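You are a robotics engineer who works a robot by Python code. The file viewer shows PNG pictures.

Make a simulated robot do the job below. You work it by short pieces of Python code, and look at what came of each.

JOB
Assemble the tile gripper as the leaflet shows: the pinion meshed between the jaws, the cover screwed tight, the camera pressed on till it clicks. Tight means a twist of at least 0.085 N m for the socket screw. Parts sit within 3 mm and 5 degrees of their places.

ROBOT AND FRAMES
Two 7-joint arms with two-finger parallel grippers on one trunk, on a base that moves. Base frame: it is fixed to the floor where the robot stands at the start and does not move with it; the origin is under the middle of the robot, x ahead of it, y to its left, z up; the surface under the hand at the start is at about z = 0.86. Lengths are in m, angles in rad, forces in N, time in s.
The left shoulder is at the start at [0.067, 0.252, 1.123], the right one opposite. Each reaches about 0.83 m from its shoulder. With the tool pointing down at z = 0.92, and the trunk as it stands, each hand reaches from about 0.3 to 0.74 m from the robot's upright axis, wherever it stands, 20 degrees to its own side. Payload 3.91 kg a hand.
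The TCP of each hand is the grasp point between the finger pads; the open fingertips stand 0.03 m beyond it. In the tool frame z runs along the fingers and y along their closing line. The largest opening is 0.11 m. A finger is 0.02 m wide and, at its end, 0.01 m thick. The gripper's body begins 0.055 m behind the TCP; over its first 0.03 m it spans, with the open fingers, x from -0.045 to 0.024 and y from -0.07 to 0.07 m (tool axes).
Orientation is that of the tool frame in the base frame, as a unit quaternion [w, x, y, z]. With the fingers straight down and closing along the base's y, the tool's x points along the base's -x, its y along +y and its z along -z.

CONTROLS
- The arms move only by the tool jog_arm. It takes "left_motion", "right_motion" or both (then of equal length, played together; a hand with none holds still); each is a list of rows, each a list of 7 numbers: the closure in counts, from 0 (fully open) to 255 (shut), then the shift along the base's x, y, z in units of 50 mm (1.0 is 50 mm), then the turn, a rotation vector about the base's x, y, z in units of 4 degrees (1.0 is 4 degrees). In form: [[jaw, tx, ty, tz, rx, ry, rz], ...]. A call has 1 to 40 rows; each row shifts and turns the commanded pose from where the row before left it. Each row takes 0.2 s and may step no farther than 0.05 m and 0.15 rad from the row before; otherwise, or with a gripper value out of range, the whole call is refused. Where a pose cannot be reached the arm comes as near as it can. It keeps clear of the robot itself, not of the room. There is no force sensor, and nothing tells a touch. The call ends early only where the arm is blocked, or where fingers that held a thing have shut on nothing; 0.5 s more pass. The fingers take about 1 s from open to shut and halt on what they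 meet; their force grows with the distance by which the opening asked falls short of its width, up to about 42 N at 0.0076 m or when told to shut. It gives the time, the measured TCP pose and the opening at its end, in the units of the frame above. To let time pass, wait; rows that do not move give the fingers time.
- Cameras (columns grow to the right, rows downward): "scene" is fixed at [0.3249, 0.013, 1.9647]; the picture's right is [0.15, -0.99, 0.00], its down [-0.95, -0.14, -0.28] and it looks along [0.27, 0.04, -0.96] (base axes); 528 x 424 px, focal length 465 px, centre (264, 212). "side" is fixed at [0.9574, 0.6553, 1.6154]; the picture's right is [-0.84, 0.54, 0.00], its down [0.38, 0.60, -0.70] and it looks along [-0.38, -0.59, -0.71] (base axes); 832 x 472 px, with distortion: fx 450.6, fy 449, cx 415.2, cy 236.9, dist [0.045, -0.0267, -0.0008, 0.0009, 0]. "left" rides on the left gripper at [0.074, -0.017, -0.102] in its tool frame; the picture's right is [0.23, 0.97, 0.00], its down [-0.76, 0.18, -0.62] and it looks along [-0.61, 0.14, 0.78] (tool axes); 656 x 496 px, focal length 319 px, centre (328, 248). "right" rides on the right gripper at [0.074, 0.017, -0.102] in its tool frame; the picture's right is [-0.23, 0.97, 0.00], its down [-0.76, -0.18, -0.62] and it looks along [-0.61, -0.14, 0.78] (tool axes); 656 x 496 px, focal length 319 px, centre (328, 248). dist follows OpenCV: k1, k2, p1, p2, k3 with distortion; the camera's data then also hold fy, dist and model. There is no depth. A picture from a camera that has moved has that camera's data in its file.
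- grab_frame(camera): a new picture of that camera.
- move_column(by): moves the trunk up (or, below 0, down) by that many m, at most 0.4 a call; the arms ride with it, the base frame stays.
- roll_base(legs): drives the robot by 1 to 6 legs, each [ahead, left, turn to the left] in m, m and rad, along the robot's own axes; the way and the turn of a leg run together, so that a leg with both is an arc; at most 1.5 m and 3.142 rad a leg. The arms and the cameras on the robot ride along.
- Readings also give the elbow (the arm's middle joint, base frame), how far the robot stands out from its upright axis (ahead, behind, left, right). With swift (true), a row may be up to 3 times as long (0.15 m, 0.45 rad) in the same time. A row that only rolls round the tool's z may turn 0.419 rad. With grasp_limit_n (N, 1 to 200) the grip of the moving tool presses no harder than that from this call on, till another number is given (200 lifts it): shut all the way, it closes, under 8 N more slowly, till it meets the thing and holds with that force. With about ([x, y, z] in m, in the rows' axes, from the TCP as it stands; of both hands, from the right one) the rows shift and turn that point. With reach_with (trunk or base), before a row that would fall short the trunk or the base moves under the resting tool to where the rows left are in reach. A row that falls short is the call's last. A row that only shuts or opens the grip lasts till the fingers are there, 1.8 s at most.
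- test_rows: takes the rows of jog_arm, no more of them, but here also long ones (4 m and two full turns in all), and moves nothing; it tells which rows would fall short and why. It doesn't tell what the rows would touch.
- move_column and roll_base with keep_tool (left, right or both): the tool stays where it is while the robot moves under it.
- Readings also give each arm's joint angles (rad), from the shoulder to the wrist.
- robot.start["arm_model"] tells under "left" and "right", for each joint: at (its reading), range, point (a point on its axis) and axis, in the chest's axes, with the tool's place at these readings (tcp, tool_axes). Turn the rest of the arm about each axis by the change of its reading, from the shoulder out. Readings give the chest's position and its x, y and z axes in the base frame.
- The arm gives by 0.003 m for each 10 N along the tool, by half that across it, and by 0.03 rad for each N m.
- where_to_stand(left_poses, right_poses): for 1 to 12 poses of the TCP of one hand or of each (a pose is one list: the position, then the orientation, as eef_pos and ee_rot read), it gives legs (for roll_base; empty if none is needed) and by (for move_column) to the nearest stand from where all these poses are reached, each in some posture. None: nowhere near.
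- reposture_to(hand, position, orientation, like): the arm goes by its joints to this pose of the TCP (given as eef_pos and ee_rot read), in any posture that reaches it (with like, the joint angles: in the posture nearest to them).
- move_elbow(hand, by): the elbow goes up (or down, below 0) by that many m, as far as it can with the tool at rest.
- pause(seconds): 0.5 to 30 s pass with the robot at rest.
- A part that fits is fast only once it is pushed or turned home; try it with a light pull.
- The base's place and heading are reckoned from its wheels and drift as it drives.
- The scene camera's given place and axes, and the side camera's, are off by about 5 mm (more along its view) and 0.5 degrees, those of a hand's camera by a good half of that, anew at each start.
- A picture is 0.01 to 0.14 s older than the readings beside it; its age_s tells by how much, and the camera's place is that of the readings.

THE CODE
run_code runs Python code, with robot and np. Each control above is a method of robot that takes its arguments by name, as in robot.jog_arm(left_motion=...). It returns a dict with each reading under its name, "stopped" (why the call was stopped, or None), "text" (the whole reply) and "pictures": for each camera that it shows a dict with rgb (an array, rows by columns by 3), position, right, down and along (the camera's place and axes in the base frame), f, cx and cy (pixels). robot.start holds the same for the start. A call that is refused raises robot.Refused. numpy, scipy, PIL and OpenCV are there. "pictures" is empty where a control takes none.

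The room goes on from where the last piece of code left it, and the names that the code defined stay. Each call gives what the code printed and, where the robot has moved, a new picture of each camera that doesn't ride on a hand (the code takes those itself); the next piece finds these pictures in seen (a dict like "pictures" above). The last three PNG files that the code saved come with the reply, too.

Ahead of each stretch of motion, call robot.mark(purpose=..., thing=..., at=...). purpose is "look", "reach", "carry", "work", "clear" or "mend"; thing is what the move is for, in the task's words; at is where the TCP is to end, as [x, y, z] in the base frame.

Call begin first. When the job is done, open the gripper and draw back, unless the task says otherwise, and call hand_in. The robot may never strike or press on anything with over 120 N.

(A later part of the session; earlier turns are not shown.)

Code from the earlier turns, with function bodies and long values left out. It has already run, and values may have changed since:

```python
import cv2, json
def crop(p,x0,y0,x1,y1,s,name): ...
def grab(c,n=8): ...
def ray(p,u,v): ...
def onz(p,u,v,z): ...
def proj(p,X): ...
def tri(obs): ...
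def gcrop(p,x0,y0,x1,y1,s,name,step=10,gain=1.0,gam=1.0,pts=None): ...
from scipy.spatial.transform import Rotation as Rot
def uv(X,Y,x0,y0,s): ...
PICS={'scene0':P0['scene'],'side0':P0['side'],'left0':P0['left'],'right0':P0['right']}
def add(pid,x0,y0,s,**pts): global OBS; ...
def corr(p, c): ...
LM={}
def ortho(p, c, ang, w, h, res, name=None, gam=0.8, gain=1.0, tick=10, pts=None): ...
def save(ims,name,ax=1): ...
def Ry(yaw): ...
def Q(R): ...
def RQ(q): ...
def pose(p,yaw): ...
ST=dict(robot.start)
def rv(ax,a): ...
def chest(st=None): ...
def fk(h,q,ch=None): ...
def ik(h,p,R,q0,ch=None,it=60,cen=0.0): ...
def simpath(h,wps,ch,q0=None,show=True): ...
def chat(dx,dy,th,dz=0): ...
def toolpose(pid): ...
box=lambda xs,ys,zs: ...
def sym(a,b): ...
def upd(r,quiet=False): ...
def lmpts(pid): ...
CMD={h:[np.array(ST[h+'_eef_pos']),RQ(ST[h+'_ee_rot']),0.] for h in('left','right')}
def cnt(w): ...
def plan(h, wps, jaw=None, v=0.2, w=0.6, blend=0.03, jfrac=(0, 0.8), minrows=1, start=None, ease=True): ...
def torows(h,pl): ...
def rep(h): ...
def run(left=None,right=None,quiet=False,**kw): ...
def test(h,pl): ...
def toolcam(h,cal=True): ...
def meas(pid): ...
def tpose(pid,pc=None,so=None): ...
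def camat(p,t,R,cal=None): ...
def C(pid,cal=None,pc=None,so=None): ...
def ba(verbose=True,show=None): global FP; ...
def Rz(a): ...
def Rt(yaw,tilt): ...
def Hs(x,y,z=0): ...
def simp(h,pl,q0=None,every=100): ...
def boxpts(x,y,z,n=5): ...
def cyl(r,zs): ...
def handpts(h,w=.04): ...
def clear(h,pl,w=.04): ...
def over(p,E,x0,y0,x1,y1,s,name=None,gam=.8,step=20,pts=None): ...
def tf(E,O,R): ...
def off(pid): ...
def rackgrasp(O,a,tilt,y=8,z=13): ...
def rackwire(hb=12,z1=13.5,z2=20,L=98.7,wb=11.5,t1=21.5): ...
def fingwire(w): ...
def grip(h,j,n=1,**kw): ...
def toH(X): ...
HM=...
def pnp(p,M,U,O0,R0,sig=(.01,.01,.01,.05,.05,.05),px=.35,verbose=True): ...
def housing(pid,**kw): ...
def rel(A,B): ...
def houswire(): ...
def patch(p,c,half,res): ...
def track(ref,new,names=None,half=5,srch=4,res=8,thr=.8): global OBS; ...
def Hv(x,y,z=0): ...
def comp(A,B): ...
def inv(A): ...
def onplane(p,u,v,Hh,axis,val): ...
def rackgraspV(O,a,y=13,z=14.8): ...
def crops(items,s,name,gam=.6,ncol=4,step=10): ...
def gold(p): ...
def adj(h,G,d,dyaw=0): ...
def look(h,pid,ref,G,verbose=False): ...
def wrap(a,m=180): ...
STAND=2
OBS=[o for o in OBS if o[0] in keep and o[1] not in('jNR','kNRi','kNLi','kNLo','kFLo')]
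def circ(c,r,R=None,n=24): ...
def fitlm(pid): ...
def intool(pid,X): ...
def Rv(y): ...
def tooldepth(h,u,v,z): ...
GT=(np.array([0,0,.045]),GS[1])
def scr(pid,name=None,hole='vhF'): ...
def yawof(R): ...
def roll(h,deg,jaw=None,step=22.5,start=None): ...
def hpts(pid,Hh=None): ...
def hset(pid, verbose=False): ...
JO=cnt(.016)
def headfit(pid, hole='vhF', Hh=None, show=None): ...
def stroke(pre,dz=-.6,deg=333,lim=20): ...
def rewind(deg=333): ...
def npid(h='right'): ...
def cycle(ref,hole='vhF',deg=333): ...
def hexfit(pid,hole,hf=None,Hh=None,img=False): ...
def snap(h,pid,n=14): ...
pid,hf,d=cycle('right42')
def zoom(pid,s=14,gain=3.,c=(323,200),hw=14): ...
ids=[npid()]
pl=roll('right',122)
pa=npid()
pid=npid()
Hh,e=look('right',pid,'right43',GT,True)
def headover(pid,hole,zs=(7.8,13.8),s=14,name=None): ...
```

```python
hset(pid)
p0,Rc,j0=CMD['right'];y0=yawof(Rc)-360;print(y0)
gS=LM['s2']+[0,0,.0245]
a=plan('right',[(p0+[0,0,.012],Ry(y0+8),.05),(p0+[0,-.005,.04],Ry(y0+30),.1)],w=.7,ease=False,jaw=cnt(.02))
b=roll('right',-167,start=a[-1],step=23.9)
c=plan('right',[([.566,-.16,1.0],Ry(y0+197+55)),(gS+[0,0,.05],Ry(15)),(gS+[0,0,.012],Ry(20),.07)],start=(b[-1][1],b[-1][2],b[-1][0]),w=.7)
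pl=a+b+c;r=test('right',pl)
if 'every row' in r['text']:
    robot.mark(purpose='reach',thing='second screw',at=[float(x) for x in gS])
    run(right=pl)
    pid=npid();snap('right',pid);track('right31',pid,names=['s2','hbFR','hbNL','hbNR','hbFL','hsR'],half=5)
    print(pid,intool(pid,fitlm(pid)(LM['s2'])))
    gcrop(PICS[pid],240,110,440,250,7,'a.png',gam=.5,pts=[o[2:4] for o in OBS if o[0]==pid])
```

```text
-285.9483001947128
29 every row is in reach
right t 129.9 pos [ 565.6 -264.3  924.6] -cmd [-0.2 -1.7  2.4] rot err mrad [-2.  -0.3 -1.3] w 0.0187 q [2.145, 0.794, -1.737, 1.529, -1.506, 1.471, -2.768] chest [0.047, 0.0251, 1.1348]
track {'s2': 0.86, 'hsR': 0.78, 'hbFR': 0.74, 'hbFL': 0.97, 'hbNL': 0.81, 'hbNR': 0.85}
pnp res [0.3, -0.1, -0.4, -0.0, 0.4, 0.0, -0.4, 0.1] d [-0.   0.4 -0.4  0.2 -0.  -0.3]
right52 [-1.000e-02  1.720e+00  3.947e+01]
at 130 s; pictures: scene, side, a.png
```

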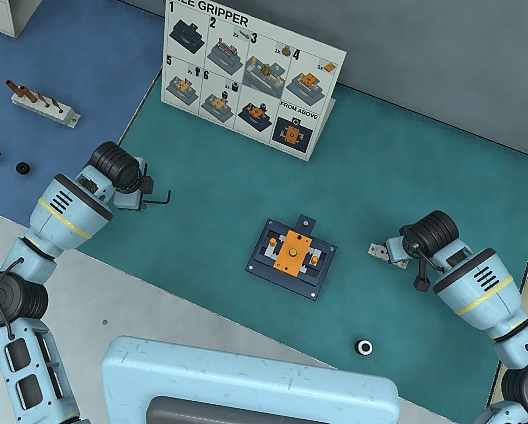

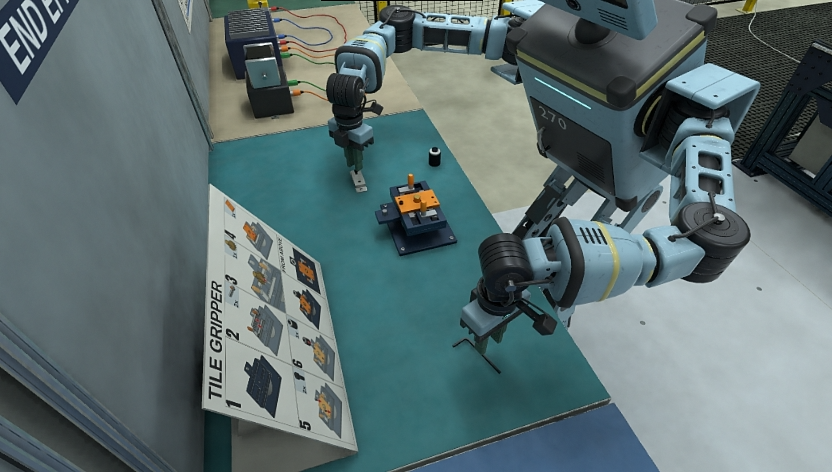

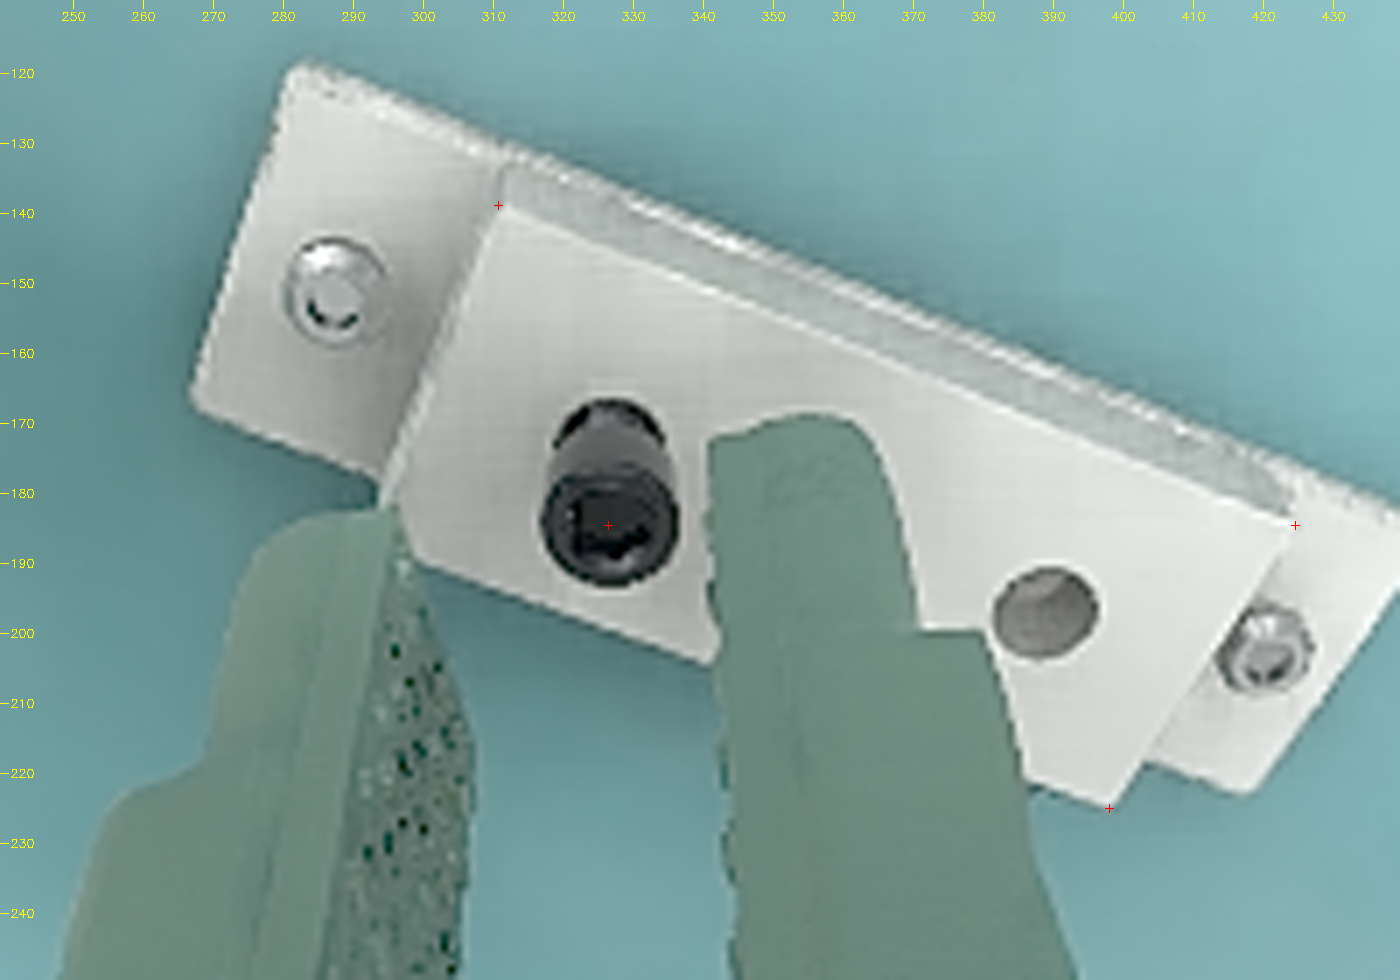

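```python
p0,Rc,_=CMD['right']
run(right=plan('right',[(p0+Rc.apply([0,.0014,.0143]),Rc)],v=.03))
ref=pid;pid=npid();snap('right',pid);track(ref,pid,names=['s2','hbNL','hbNR','hbFL'],half=5);x=intool(pid,fitlm(pid)(LM['s2']));print(pid,x)
if np.abs(x[:2]).max()<2.5:
    p0,Rc,j0=CMD['right'];p1=p0+Rc.apply((x-[0,0,24.5])*[.6,.6,.7]/1000)
    run(right=([(j0,p1,Rc)] if np.linalg.norm(p1-p0)>3e-4 else [])+[(255,p1 if np.linalg.norm(p1-p0)>3e-4 else p0,Rc)],grasp_limit_n=20)
    ref=pid;pid=npid();snap('right',pid);track(ref,pid,names=['hbNL','hbNR','hbFL'],half=5);print(pid,intool(pid,fitlm(pid)(LM['s2'])))
    save([scr(ref),scr(pid)],'b.png')
```

```text
right t 131.3 pos [ 565.4 -261.9  908.3] -cmd [ 0.1 -0.6  0.4] rot err mrad [ 0.3 -2.  -1.3] w 0.0187 q [2.117, 0.789, -1.744, 1.527, -1.522, 1.445, -2.761] chest [0.0469, 0.025, 1.1348]
track {'s2': 0.93, 'hbFL': 0.95, 'hbNL': 0.89, 'hbNR': 0.84}
pnp res [0.5, -0.3, -0.6, -0.4, 0.9, 0.4, -1.1, 0.3] d [-0.8  1.1 -0.6  0.2 -0.4 -0.3]
right53 [ 0.47 -0.17 23.76]
right t 132.2 pos [ 564.9 -261.5  908.4] -cmd [-0.2 -0.   0. ] rot err mrad [ 0.3 -2.  -1.3] w 0.0089 q [2.117, 0.791, -1.742, 1.531, -1.524, 1.445, -2.759] chest [0.0469, 0.0251, 1.1348]
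track {'hbFL': 0.97, 'hbNL': 0.95, 'hbNR': 0.9}
pnp res [-0.2, -0.6, 1.1, 0.3, -0.5, 0.3] d [-0.6  1.4 -1.1  0.3 -0.7 -2.5]
right54 [-0.12 -0.45 24.27]
at 132 s; pictures: scene, side, b.png
```

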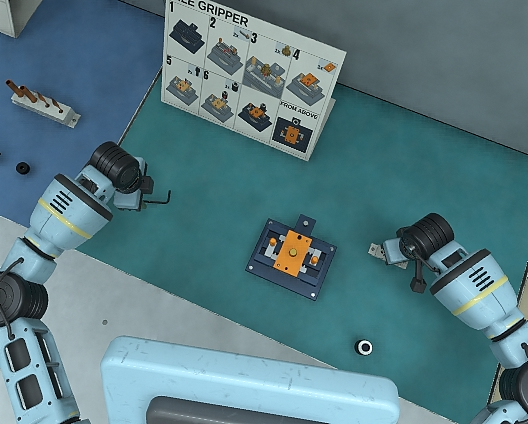

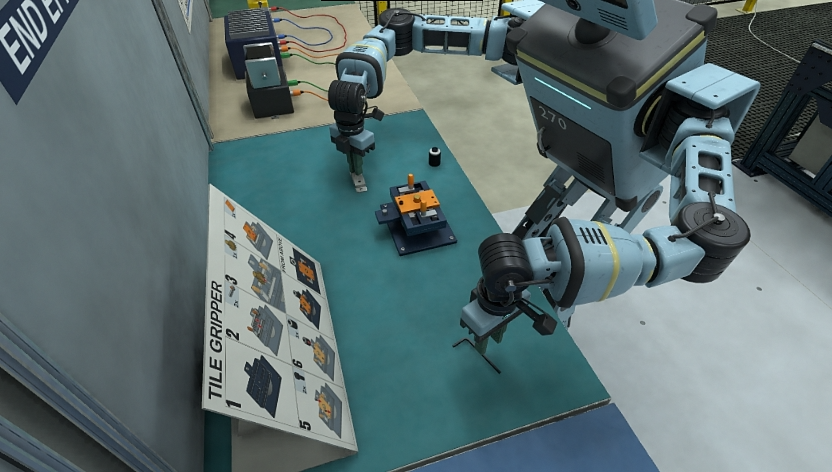

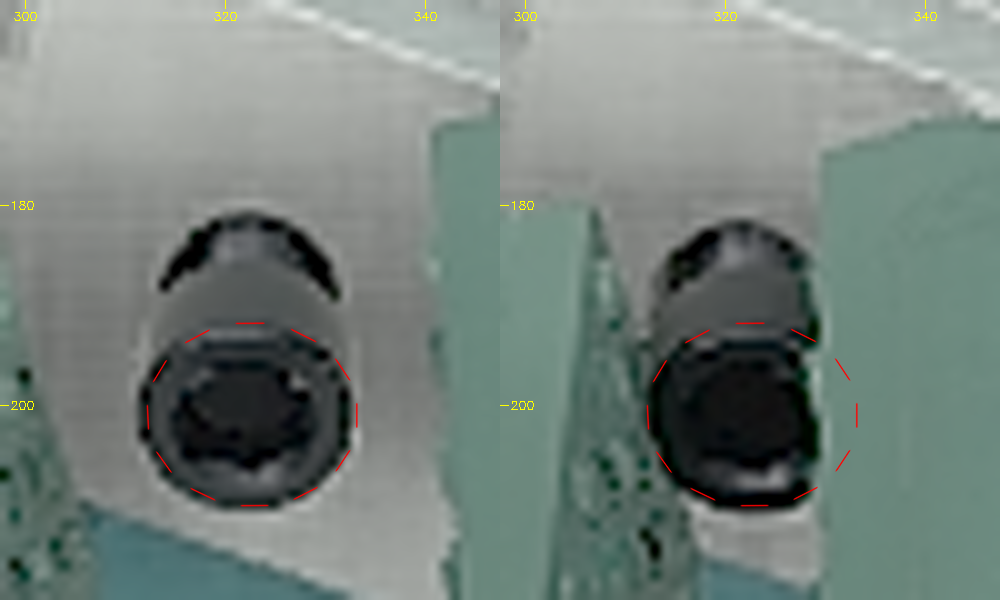

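```python
p0,Rc,_=CMD['right'];tS=Hs(0,-37.75,56.3)+[-.001,.001,0]
pl=plan('right',[(p0+[0,0,.022],Rc,.04),(p0+[-.015,.02,.08],Ry(26),.15),(Hs(75,-50,80),Ry(45),.17),(tS+[0,0,.015],Ry(58),.15),(tS,Ry(58),.05)])
r=test('right',pl)
if 'every row' in r['text']:
    robot.mark(purpose='carry',thing='second screw',at=[float(x) for x in Hs(0,-37.75,42)])
    run(right=pl)
    pid=npid();snap('right',pid);print(pid,off(pid)[0])
    gcrop(PICS[pid],60,0,460,300,4,'a.png',step=20,gam=.7,pts=hpts(pid));scr(pid,'b.png')
```

```text
17 every row is in reach
right t 135.9 pos [491.1  -7.  988. ] -cmd [-1.4 -0.9  2.2] rot err mrad [-3.7  2.5 -1.8] w 0.0086 q [2.231, 0.298, -1.634, 1.623, -1.405, 1.555, -2.838] chest [0.0471, 0.0251, 1.134]
right55 [-0.00109429 -0.00078192  0.00216762]
at 136 s; pictures: scene, side, a.png, b.png
```

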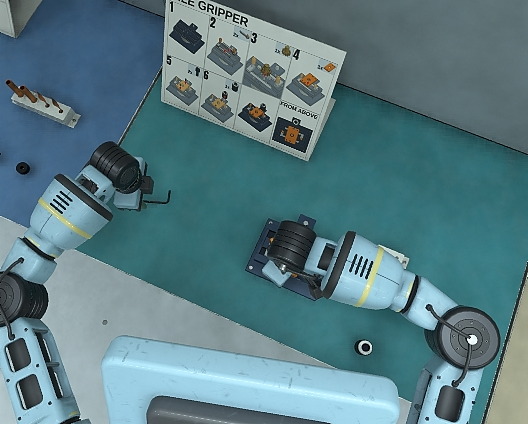

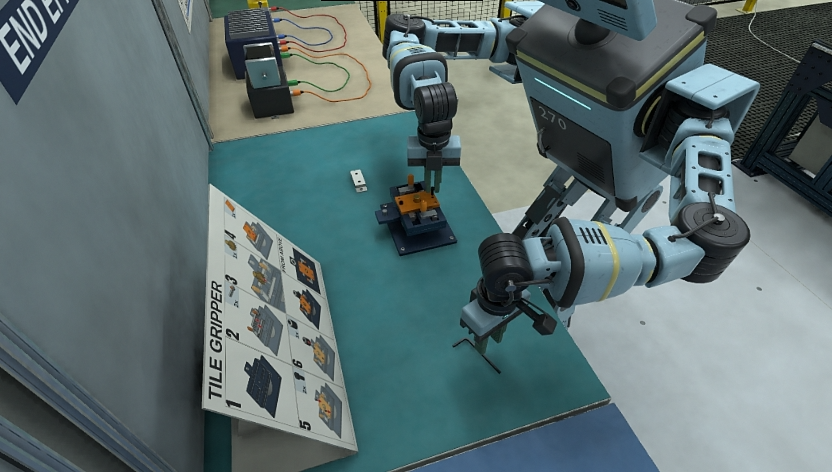

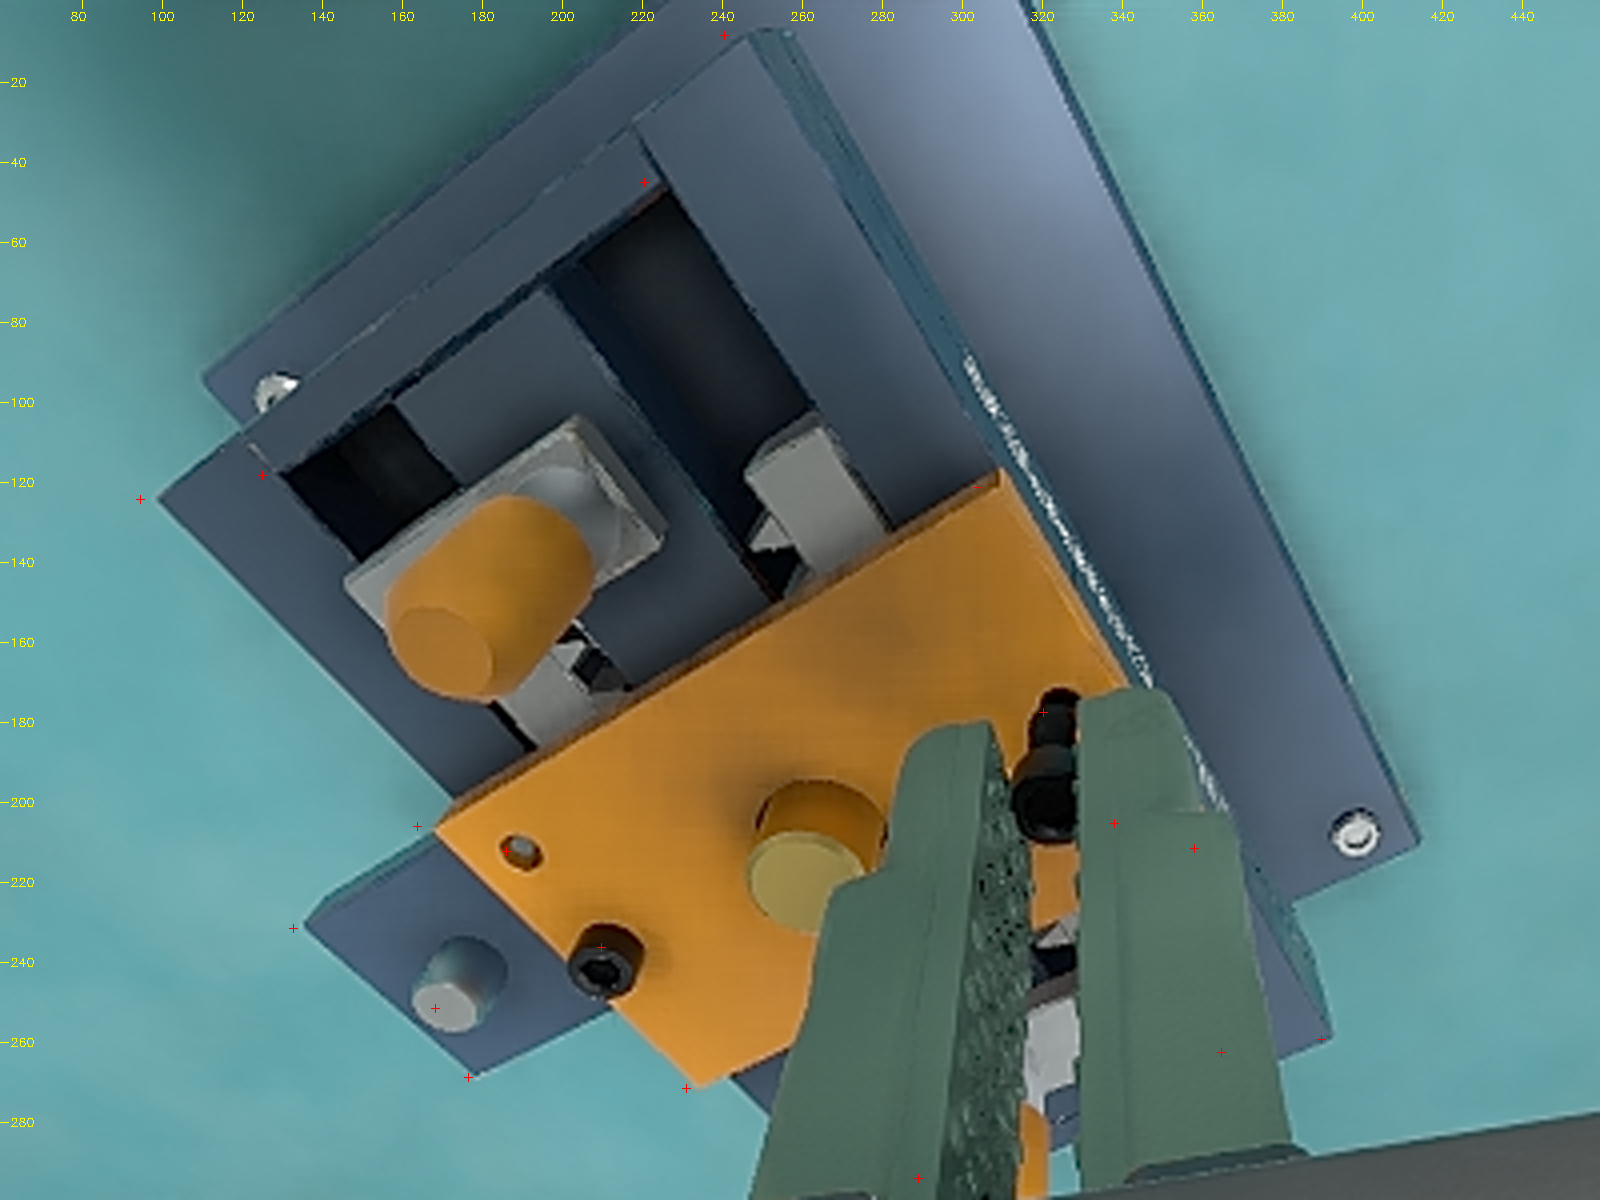

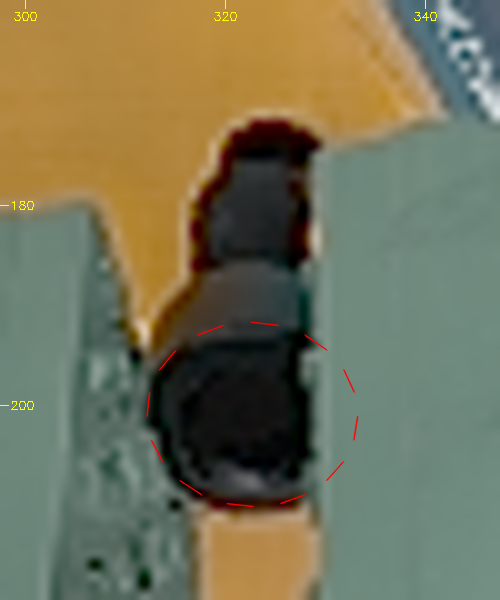

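```python
add('right55',60,0,4,tNR=(749,34),iNR=(666,184),iFR=(280,474),tFR=(156,498),vNR=(1001,484),vFR=(433,829),vdF=(521,852),vFL=(699,1089),tabR=(304,926),tabL=(476,1077),peg=(445,1006),tNL=(1334,1037),bNL=(1357,835))
H_=housing('right55');e=rel(H_,comp(tpose('right55'),GT));print(e);hset('right55')
d=np.array([-.1,-37.6])-e[0][:2]
run(right=plan('right',[adj('right',GT,(d[0]*.7,d[1]*.7,9.2-e[0][2]))],v=.008))
pid=npid();H_,e=look('right',pid,'right55',GT);save([scr('right55'),scr(pid),scr('right36'),scr('right37')],'b.png')
```

```text
pnp res [0.0, 0.0, 0.3, -0.8, -0.2, -0.0, -0.0, -0.0, -0.7, 0.9, -0.2, -0.7, 0.1, -0.2, 0.1, -0.4, -0.1, 0.4, 0.4, 0.1, 0.4, 0.5, -0.2, 0.3, -0.0, -0.0] d [-1.7  1.6  0.1 -5.3 -1.6 -2.9]
(array([  1.74, -37.78,  13.45]), array([-2.200e-01,  1.000e-02, -1.662e+01]))
right t 137.0 pos [491.8  -5.1 983.5] -cmd [-1.1 -0.2  1.9] rot err mrad [-3.7  2.5 -1.8] w 0.0086 q [2.224, 0.293, -1.648, 1.618, -1.41, 1.538, -2.838] chest [0.0463, 0.025, 1.1362]
track {'tNR': 0.97, 'iNR': 0.97, 'iFR': 0.93, 'tFR': 0.99, 'vNR': 0.9, 'vFR': 0.97, 'vdF': 0.96, 'vFL': 0.9, 'tabR': 0.99, 'tabL': 0.95, 'peg': 0.93, 'tNL': 0.98, 'bNL': 0.93}
(array([  0.23, -37.35,   9.04]), array([ -0.31,   0.18, -16.55]))
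at 137 s; pictures: scene, side, b.png
```

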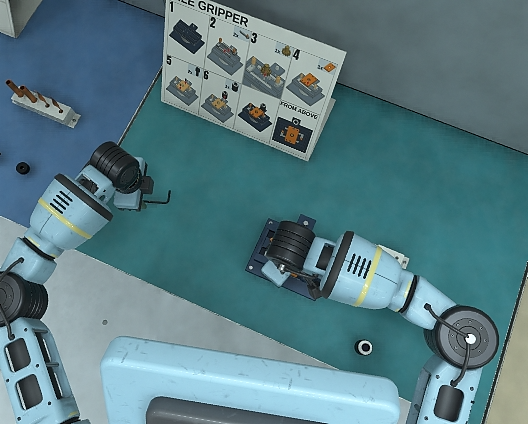

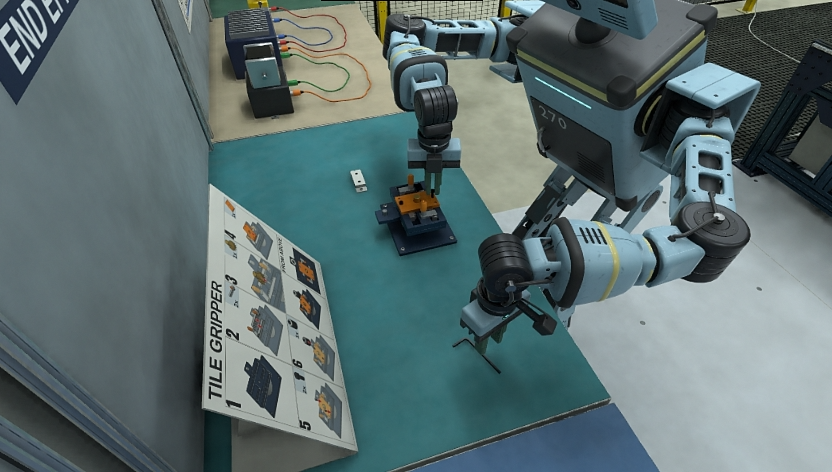

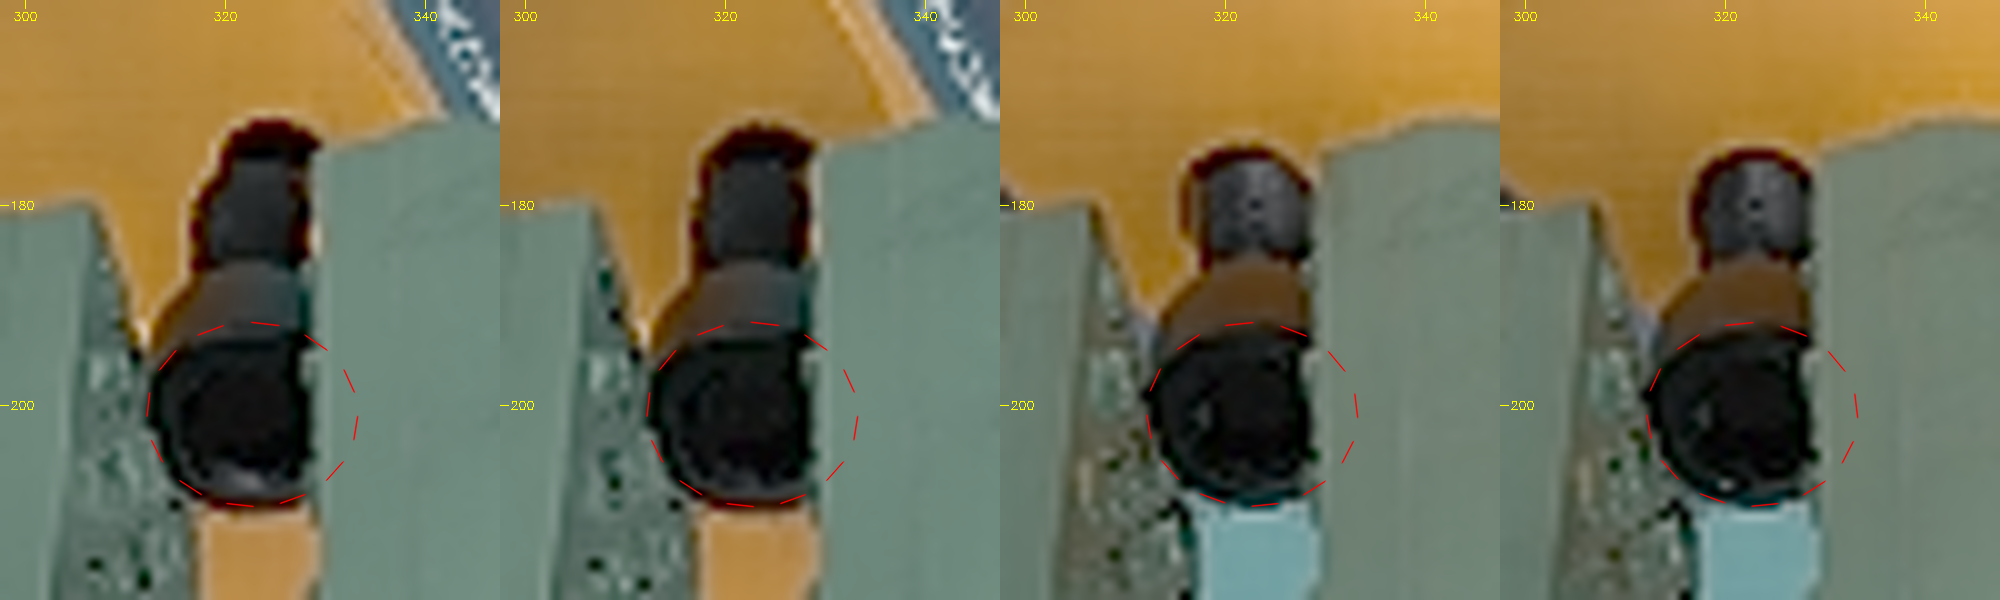

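```python
ref=pid
run(right=plan('right',[adj('right',GT,(0,-.15,-3.2))],v=.008))
pid=npid();H_,e=look('right',pid,ref,GT);ims=[scr(ref),scr(pid)]
if e[0][2]<7.2:
    run(right=plan('right',[adj('right',GT,(0,0,-e[0][2]-3.6))],v=.015))
    ref=pid;pid=npid();H_,e=look('right',pid,ref,GT);ims.append(scr(pid));print(pid,headfit(pid,'vhN',H_));hset(pid)
save(ims,'a.png')
```

```text
right t 138.1 pos [491.5  -5.  979.6] -cmd [-1.3 -0.1  1.2] rot err mrad [-3.7  2.5 -1.8] w 0.0086 q [2.218, 0.291, -1.651, 1.621, -1.415, 1.534, -2.834] chest [0.0462, 0.025, 1.1362]
track {'tNR': 0.94, 'iNR': 0.96, 'iFR': 0.94, 'tFR': 0.99, 'vNR': 0.87, 'vFR': 0.98, 'vdF': 0.96, 'vFL': 0.91, 'tabR': 0.99, 'tabL': 0.95, 'peg': 0.94, 'tNL': 0.98, 'bNL': 0.91}
(array([-1.000e-02, -3.823e+01,  5.620e+00]), array([ -0.3 ,   0.26, -16.47]))
right t 139.4 pos [493.   -5.9 971.4] -cmd [ 0.2 -1.   2.3] rot err mrad [-1.9  3.5 -1.8] w 0.0086 q [2.204, 0.293, -1.658, 1.623, -1.426, 1.524, -2.836] chest [0.046, 0.025, 1.1362]
track {'tNR': 0.96, 'iNR': 0.98, 'iFR': 0.91, 'tFR': 0.99, 'vNR': 0.83, 'vFR': 0.95, 'vdF': 0.96, 'vFL': 0.63, 'tabR': 0.99, 'tabL': 0.95, 'peg': 0.91, 'tNL': 0.97, 'bNL': 0.92}
(array([  0.79, -37.81,  -2.6 ]), array([ -0.24,   0.28, -16.39]))
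right58 [ 0.8 17.4 -0.4]
at 139 s; pictures: scene, side, a.png
```

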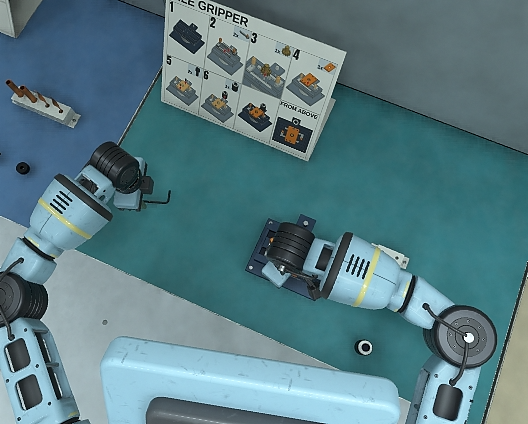

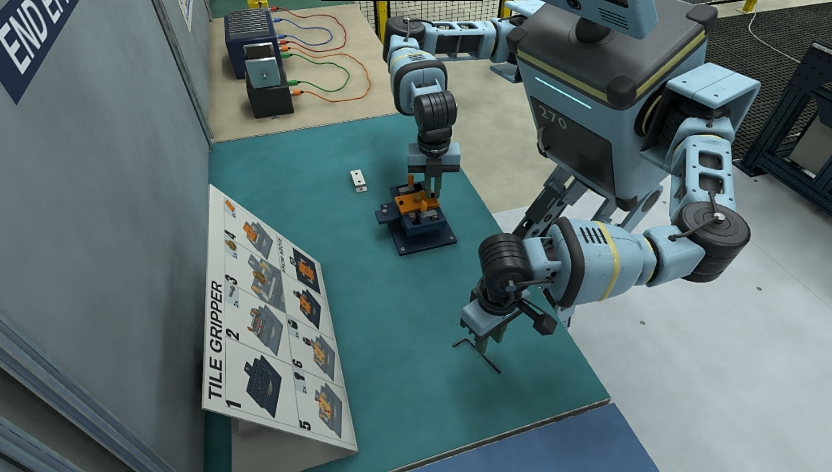

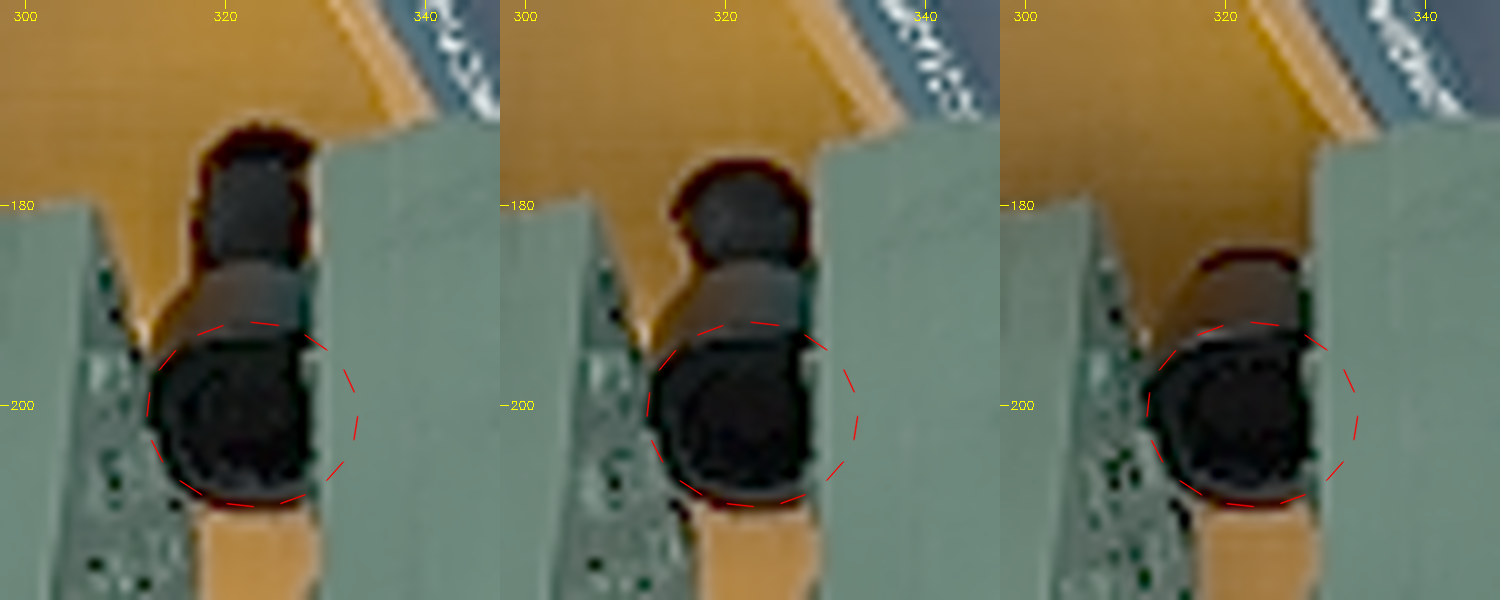

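```python
p0,Rc,_=CMD['right'];st=(255,p0+[0,0,-.001],Rc*Rot.from_euler('z',7,degrees=True))
robot.mark(purpose='work',thing='second screw',at=[float(x) for x in st[1]])
run(right=[st]+roll('right',323,start=st,step=23.9))
pid=npid();H_,e=look('right',pid,'right58',GT);print(pid,headfit(pid,'vhN',H_));pe=pid
p0,Rc,_=CMD['right'];p1=p0+[0,0,.0008]
run(right=[(JO,p1,Rc),(JO,p1,Rc)]+roll('right',-333,start=(JO,p1,Rc),step=23.9))
pid=npid();H_,e=look('right',pid,'right58',GT);hf=headfit(pid,'vhN',H_);print(pid,hf);hset(pid)
save([headover(k,'vhN',s=10) for k in('right58',pe,pid)],'a.png')
```

```text
right t 142.9 pos [492.   -5.9 970. ] -cmd [-0.8 -1.   1.9] rot err mrad [ 1.3 -4.3 -1.9] w 0.0086 q [2.574, 0.176, -2.133, 1.632, -1.04, 1.138, 2.793] chest [0.0472, 0.0263, 1.1348]
track {'tNR': 0.51, 'iNR': 0.47, 'iFR': 0.37, 'tFR': 0.09, 'vFR': 0.62, 'vdF': 0.96, 'tabR': 0.97, 'tabL': 0.97, 'peg': 0.92, 'tNL': -0.04, 'bNL': 0.32}
(array([  0.05, -37.77,  -4.52]), array([ 0.57,  0.11, 13.39]))
right59 [ 0.66 14.4  -0.2 ]
right t 146.6 pos [493.8  -4.7 969.7] -cmd [1.  0.2 0.8] rot err mrad [-7.2  0.4 10.4] w 0.0153 q [2.213, 0.288, -1.66, 1.62, -1.426, 1.524, -2.899] chest [0.0461, 0.0266, 1.1334]
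track {'tNR': 0.93, 'iNR': 0.96, 'iFR': 0.92, 'tFR': 0.99, 'vFR': 0.97, 'vdF': 0.98, 'tabR': 0.99, 'tabL': 0.97, 'peg': 0.94, 'tNL': 0.6, 'bNL': 0.93}
(array([ -0.52, -37.32,  -4.05]), array([  0.36,  -0.02, -12.86]))
right60 [ 0.82 16.2   0.2 ]
at 147 s; pictures: scene, side, a.png
```

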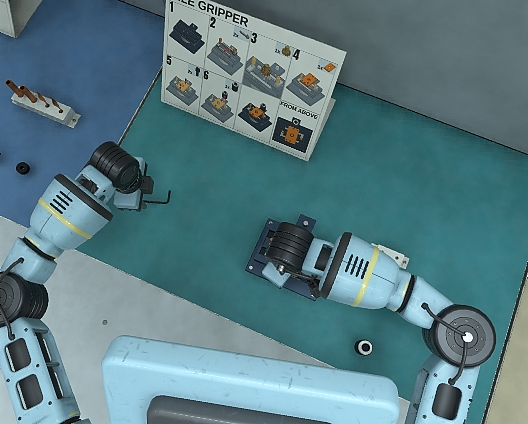

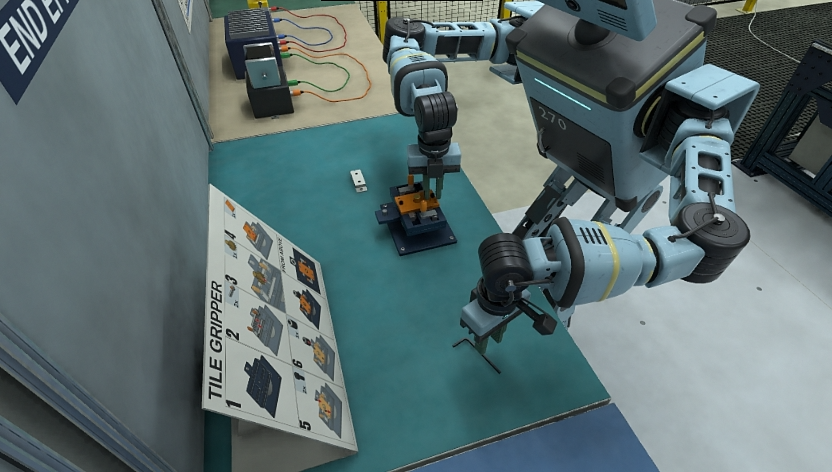

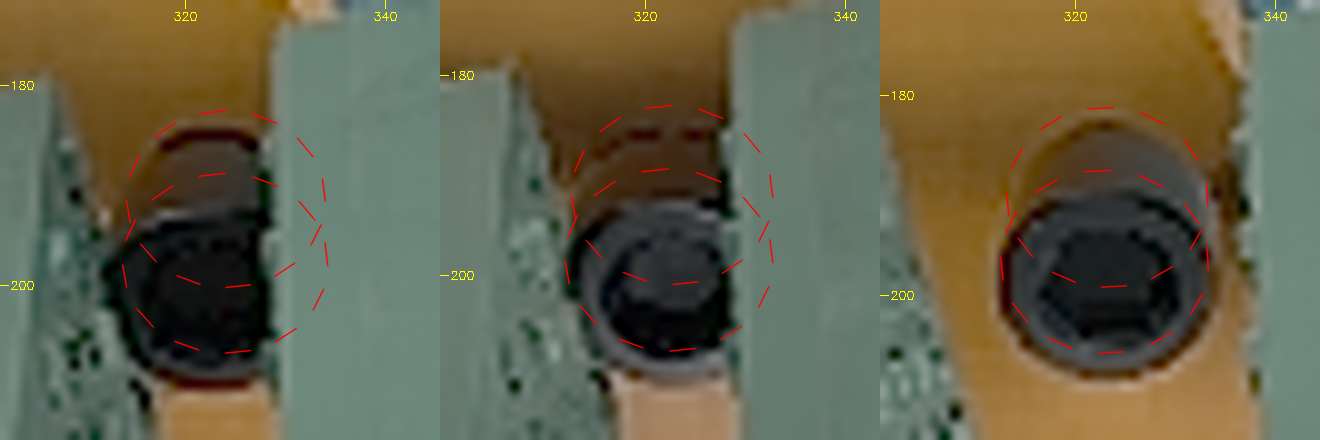

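```python
def cycle(ref,hole='vhF',deg=333):
    rewind(deg);pid=npid();Hh,e=look('right',pid,ref,GT);hf=headfit(pid,hole,Hh);hset(pid);print(pid,'HEAD',hf)
    c=np.array(HM[hole]);d=np.r_[(c[:2]+[0.2,0]-e[0][:2])*.6,np.clip((hf[1]-19.8-e[0][2])*.6,-1.5,1)]
    return pid,hf,d
stroke((.4,-.25,.2));pid,hf,d=cycle('right60','vhN');ids=['right60',pid]
if 14.8<hf[1]<15.9:
    stroke(d);pid,hf,d=cycle('right60','vhN');ids.append(pid)
save([np.concatenate([headover(k,'vhN',s=10) for k in ids],1)],'a.png');save([zoom(k) for k in ids],'b.png')
```

```text
right t 150.8 pos [492.3  -5.2 969.1] -cmd [-0.1 -0.   0.6] rot err mrad [-1.4  1.4 -1.9] w 0.0089 q [2.559, 0.183, -2.114, 1.632, -1.061, 1.154, 2.803] chest [0.0463, 0.0272, 1.1342]
right t 154.5 pos [491.9  -5.4 969.5] -cmd [-0.5 -0.2  1. ] rot err mrad [-5.2 -3.  10.4] w 0.0158 q [2.199, 0.293, -1.649, 1.63, -1.44, 1.531, -2.89] chest [0.046, 0.0267, 1.1347]
track {'tNR': 0.97, 'iNR': 0.94, 'iFR': 0.91, 'tFR': 1.0, 'vFR': 0.97, 'vdF': 0.97, 'tabR': 0.99, 'tabL': 0.99, 'peg': 0.95, 'bNL': 0.95}
(array([ -0.09, -39.04,  -4.4 ]), array([  0.44,  -0.07, -12.94]))
right61 HEAD [ 0.92 15.9   0.4 ]
at 155 s; pictures: scene, side, a.png, b.png
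```

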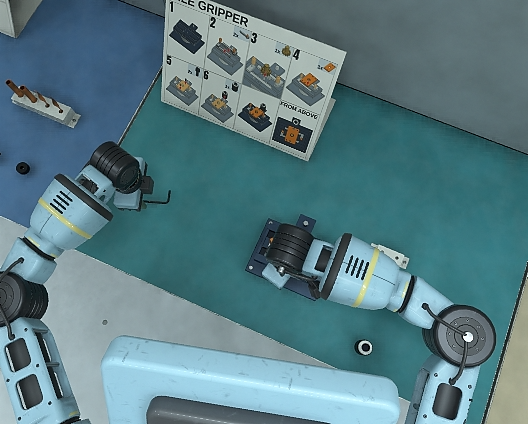

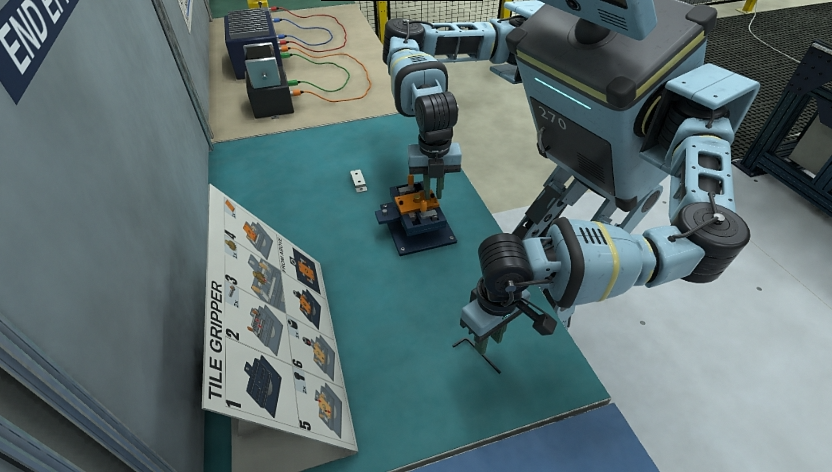

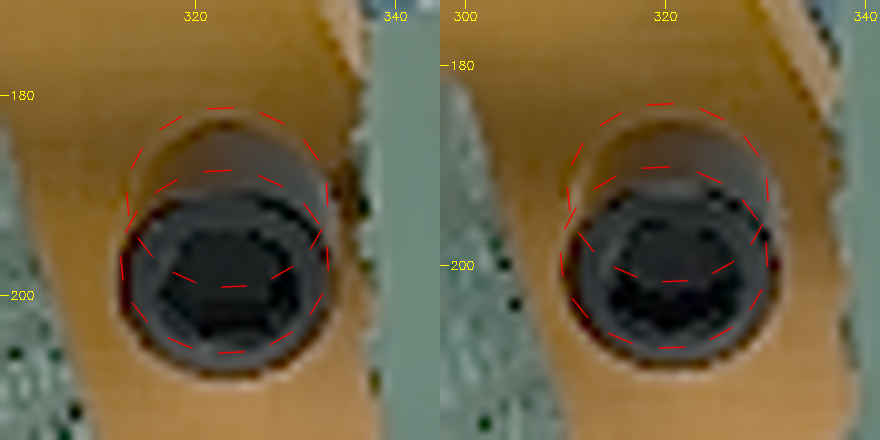

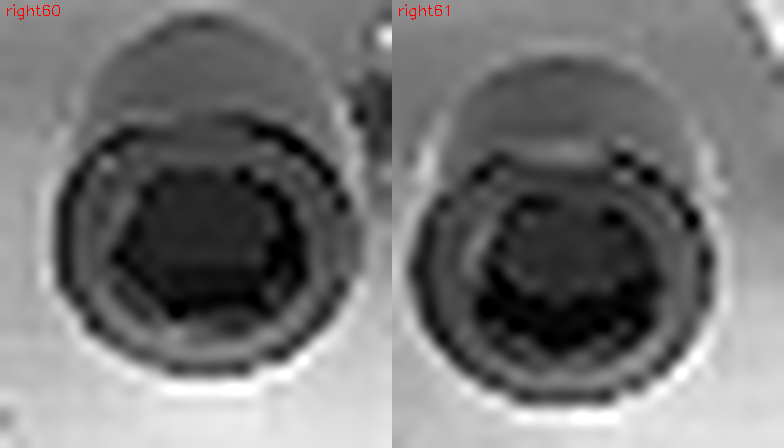

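```python
stroke(d);pid,hf,d=cycle('right60','vhN');ids.append(pid)
if hf[1]>14.4:
    stroke(d);pid,hf,d=cycle('right60','vhN');ids.append(pid)
save([zoom(k) for k in ids],'b.png')
def loc(pid):
    Hh=housing(pid,verbose=False)
    return ortho(C(pid),Hh[0]+Hh[1].apply([.01,-.038,.0078]),Hh[1].as_euler('xyz',degrees=True)[2]+90,44,22,16,gam=.6,tick=5,pts=[(17.9,-7.4),(-10+4.7,.25)])
ims=[loc(k) for k in ids];save(ims,'a.png',0)
```

```text
right t 158.9 pos [492.4  -5.5 968.8] -cmd [-0.7  0.1  0.6] rot err mrad [0.  2.8 1. ] w 0.0086 q [2.546, 0.187, -2.107, 1.627, -1.065, 1.159, 2.801] chest [0.0469, 0.0262, 1.1345]
right t 162.6 pos [492.8  -6.3 969.5] -cmd [-0.3 -0.7  1.3] rot err mrad [-1.7 -1.  10.4] w 0.0157 q [2.204, 0.297, -1.648, 1.628, -1.436, 1.531, -2.896] chest [0.0464, 0.0258, 1.1323]
track {'tNR': 0.99, 'iNR': 0.96, 'iFR': 0.91, 'tFR': 0.99, 'vFR': 0.97, 'vdF': 0.98, 'tabR': 0.99, 'tabL': 0.99, 'peg': 0.93, 'bNL': 0.94}
(array([  0.43, -37.8 ,  -3.63]), array([  0.32,  -0.02, -12.88]))
right62 HEAD [ 0.88 14.8   0.6 ]
right t 167.0 pos [491.3  -5.9 967.8] -cmd [-1.9 -0.5  1. ] rot err mrad [1.4 1.4 1. ] w 0.0089 q [2.539, 0.192, -2.094, 1.63, -1.08, 1.169, 2.81] chest [0.0469, 0.0254, 1.1339]
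right t 170.7 pos [491.6  -5.4 967.8] -cmd [-1.6  0.   1. ] rot err mrad [-1.7 -1.   8.6] w 0.0158 q [2.185, 0.297, -1.637, 1.63, -1.452, 1.536, -2.894] chest [0.047, 0.0254, 1.1343]
track {'tNR': 0.99, 'iNR': 0.94, 'iFR': 0.93, 'tFR': 1.0, 'vFR': 0.96, 'vdF': 0.98, 'tabR': 0.99, 'tabL': 0.99, 'peg': 0.94, 'bNL': 0.94}
(array([ -0.11, -38.37,  -5.59]), array([  0.21,   0.03, -12.94]))
right63 HEAD [ 0.89 14.5   0.4 ]
at 171 s; pictures: scene, side, b.png, a.png
```

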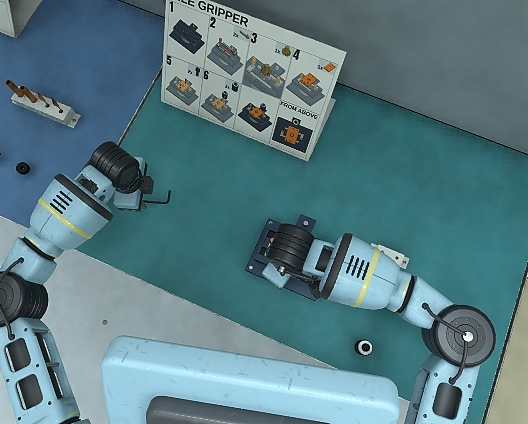

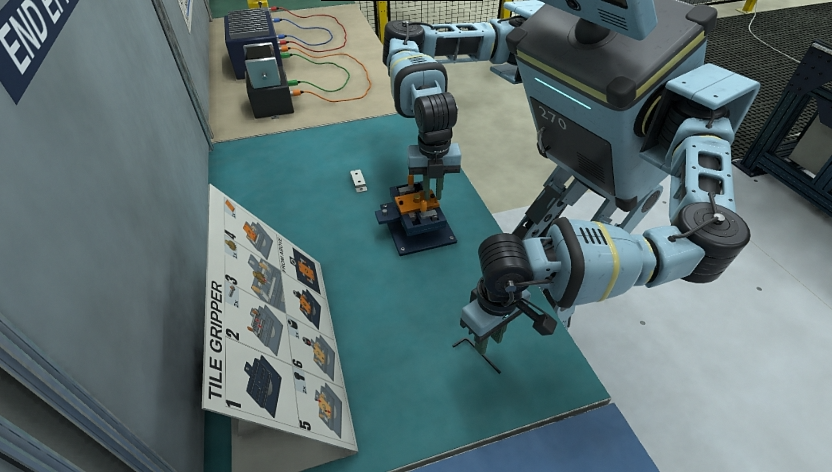

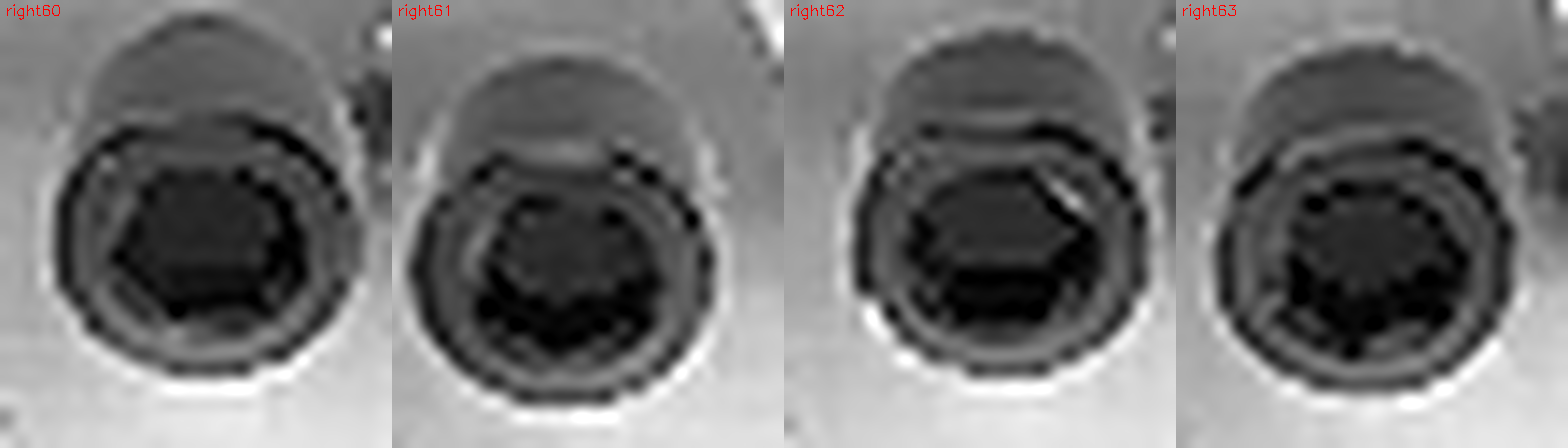

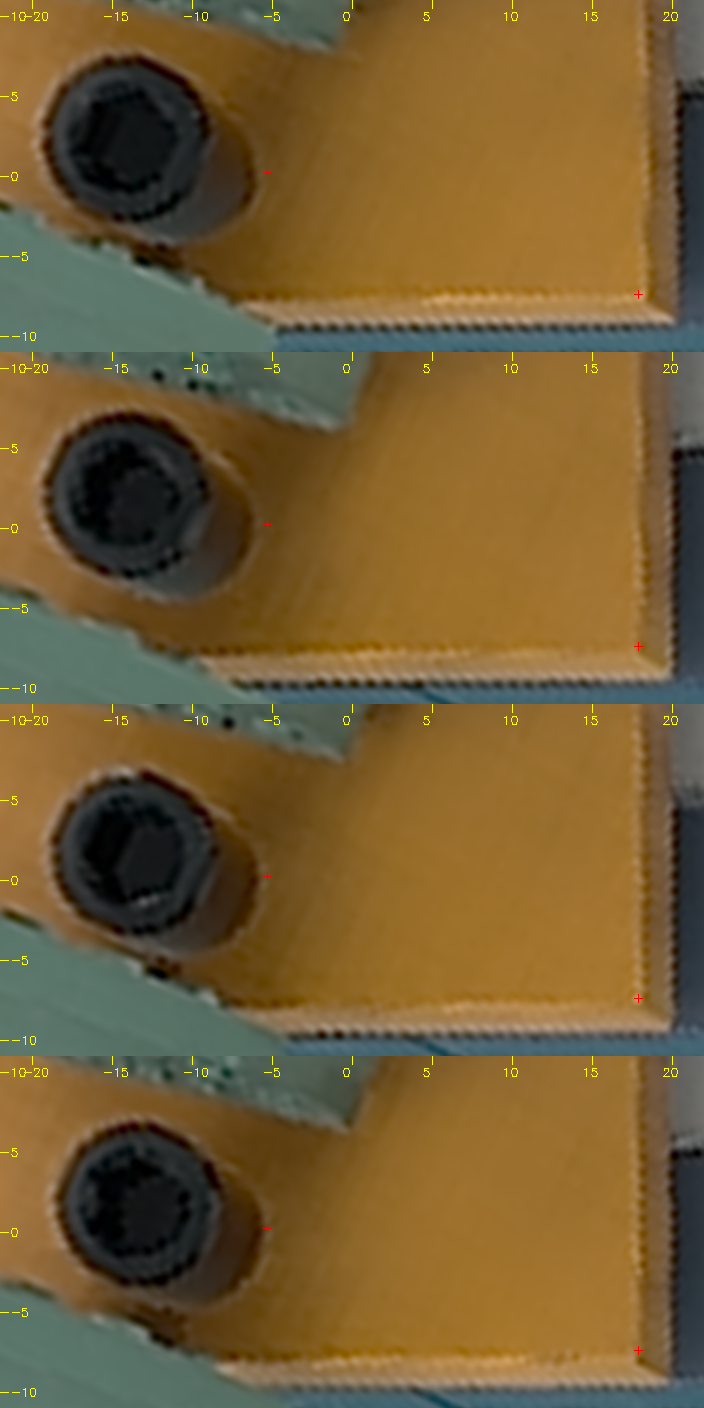

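```python
stroke(d);pa=npid();snap('right',pa)
grip('right',JO);pid=npid();snap('right',pid);print(pid)
save([zoom(k) for k in ['right62','right63',pa,pid]],'b.png')
gcrop(PICS[pid],60,0,460,300,4,'a.png',step=20,gam=.7,pts=hpts(pid))
```

```text
right t 174.9 pos [492.1  -7.6 967.9] -cmd [-1.4 -1.9  1.5] rot err mrad [0.  2.8 1. ] w 0.009 q [2.532, 0.197, -2.087, 1.628, -1.087, 1.176, 2.812] chest [0.0464, 0.0253, 1.1337]
right t 175.5 pos [494.6  -5.1 967.3] -cmd [1.1 0.6 0.9] rot err mrad [ 1.4  1.4 -4.7] w 0.0156 q [2.531, 0.195, -2.086, 1.621, -1.086, 1.178, 2.808] chest [0.0472, 0.0253, 1.1337]
right65
at 176 s; pictures: scene, side, b.png, a.png
```

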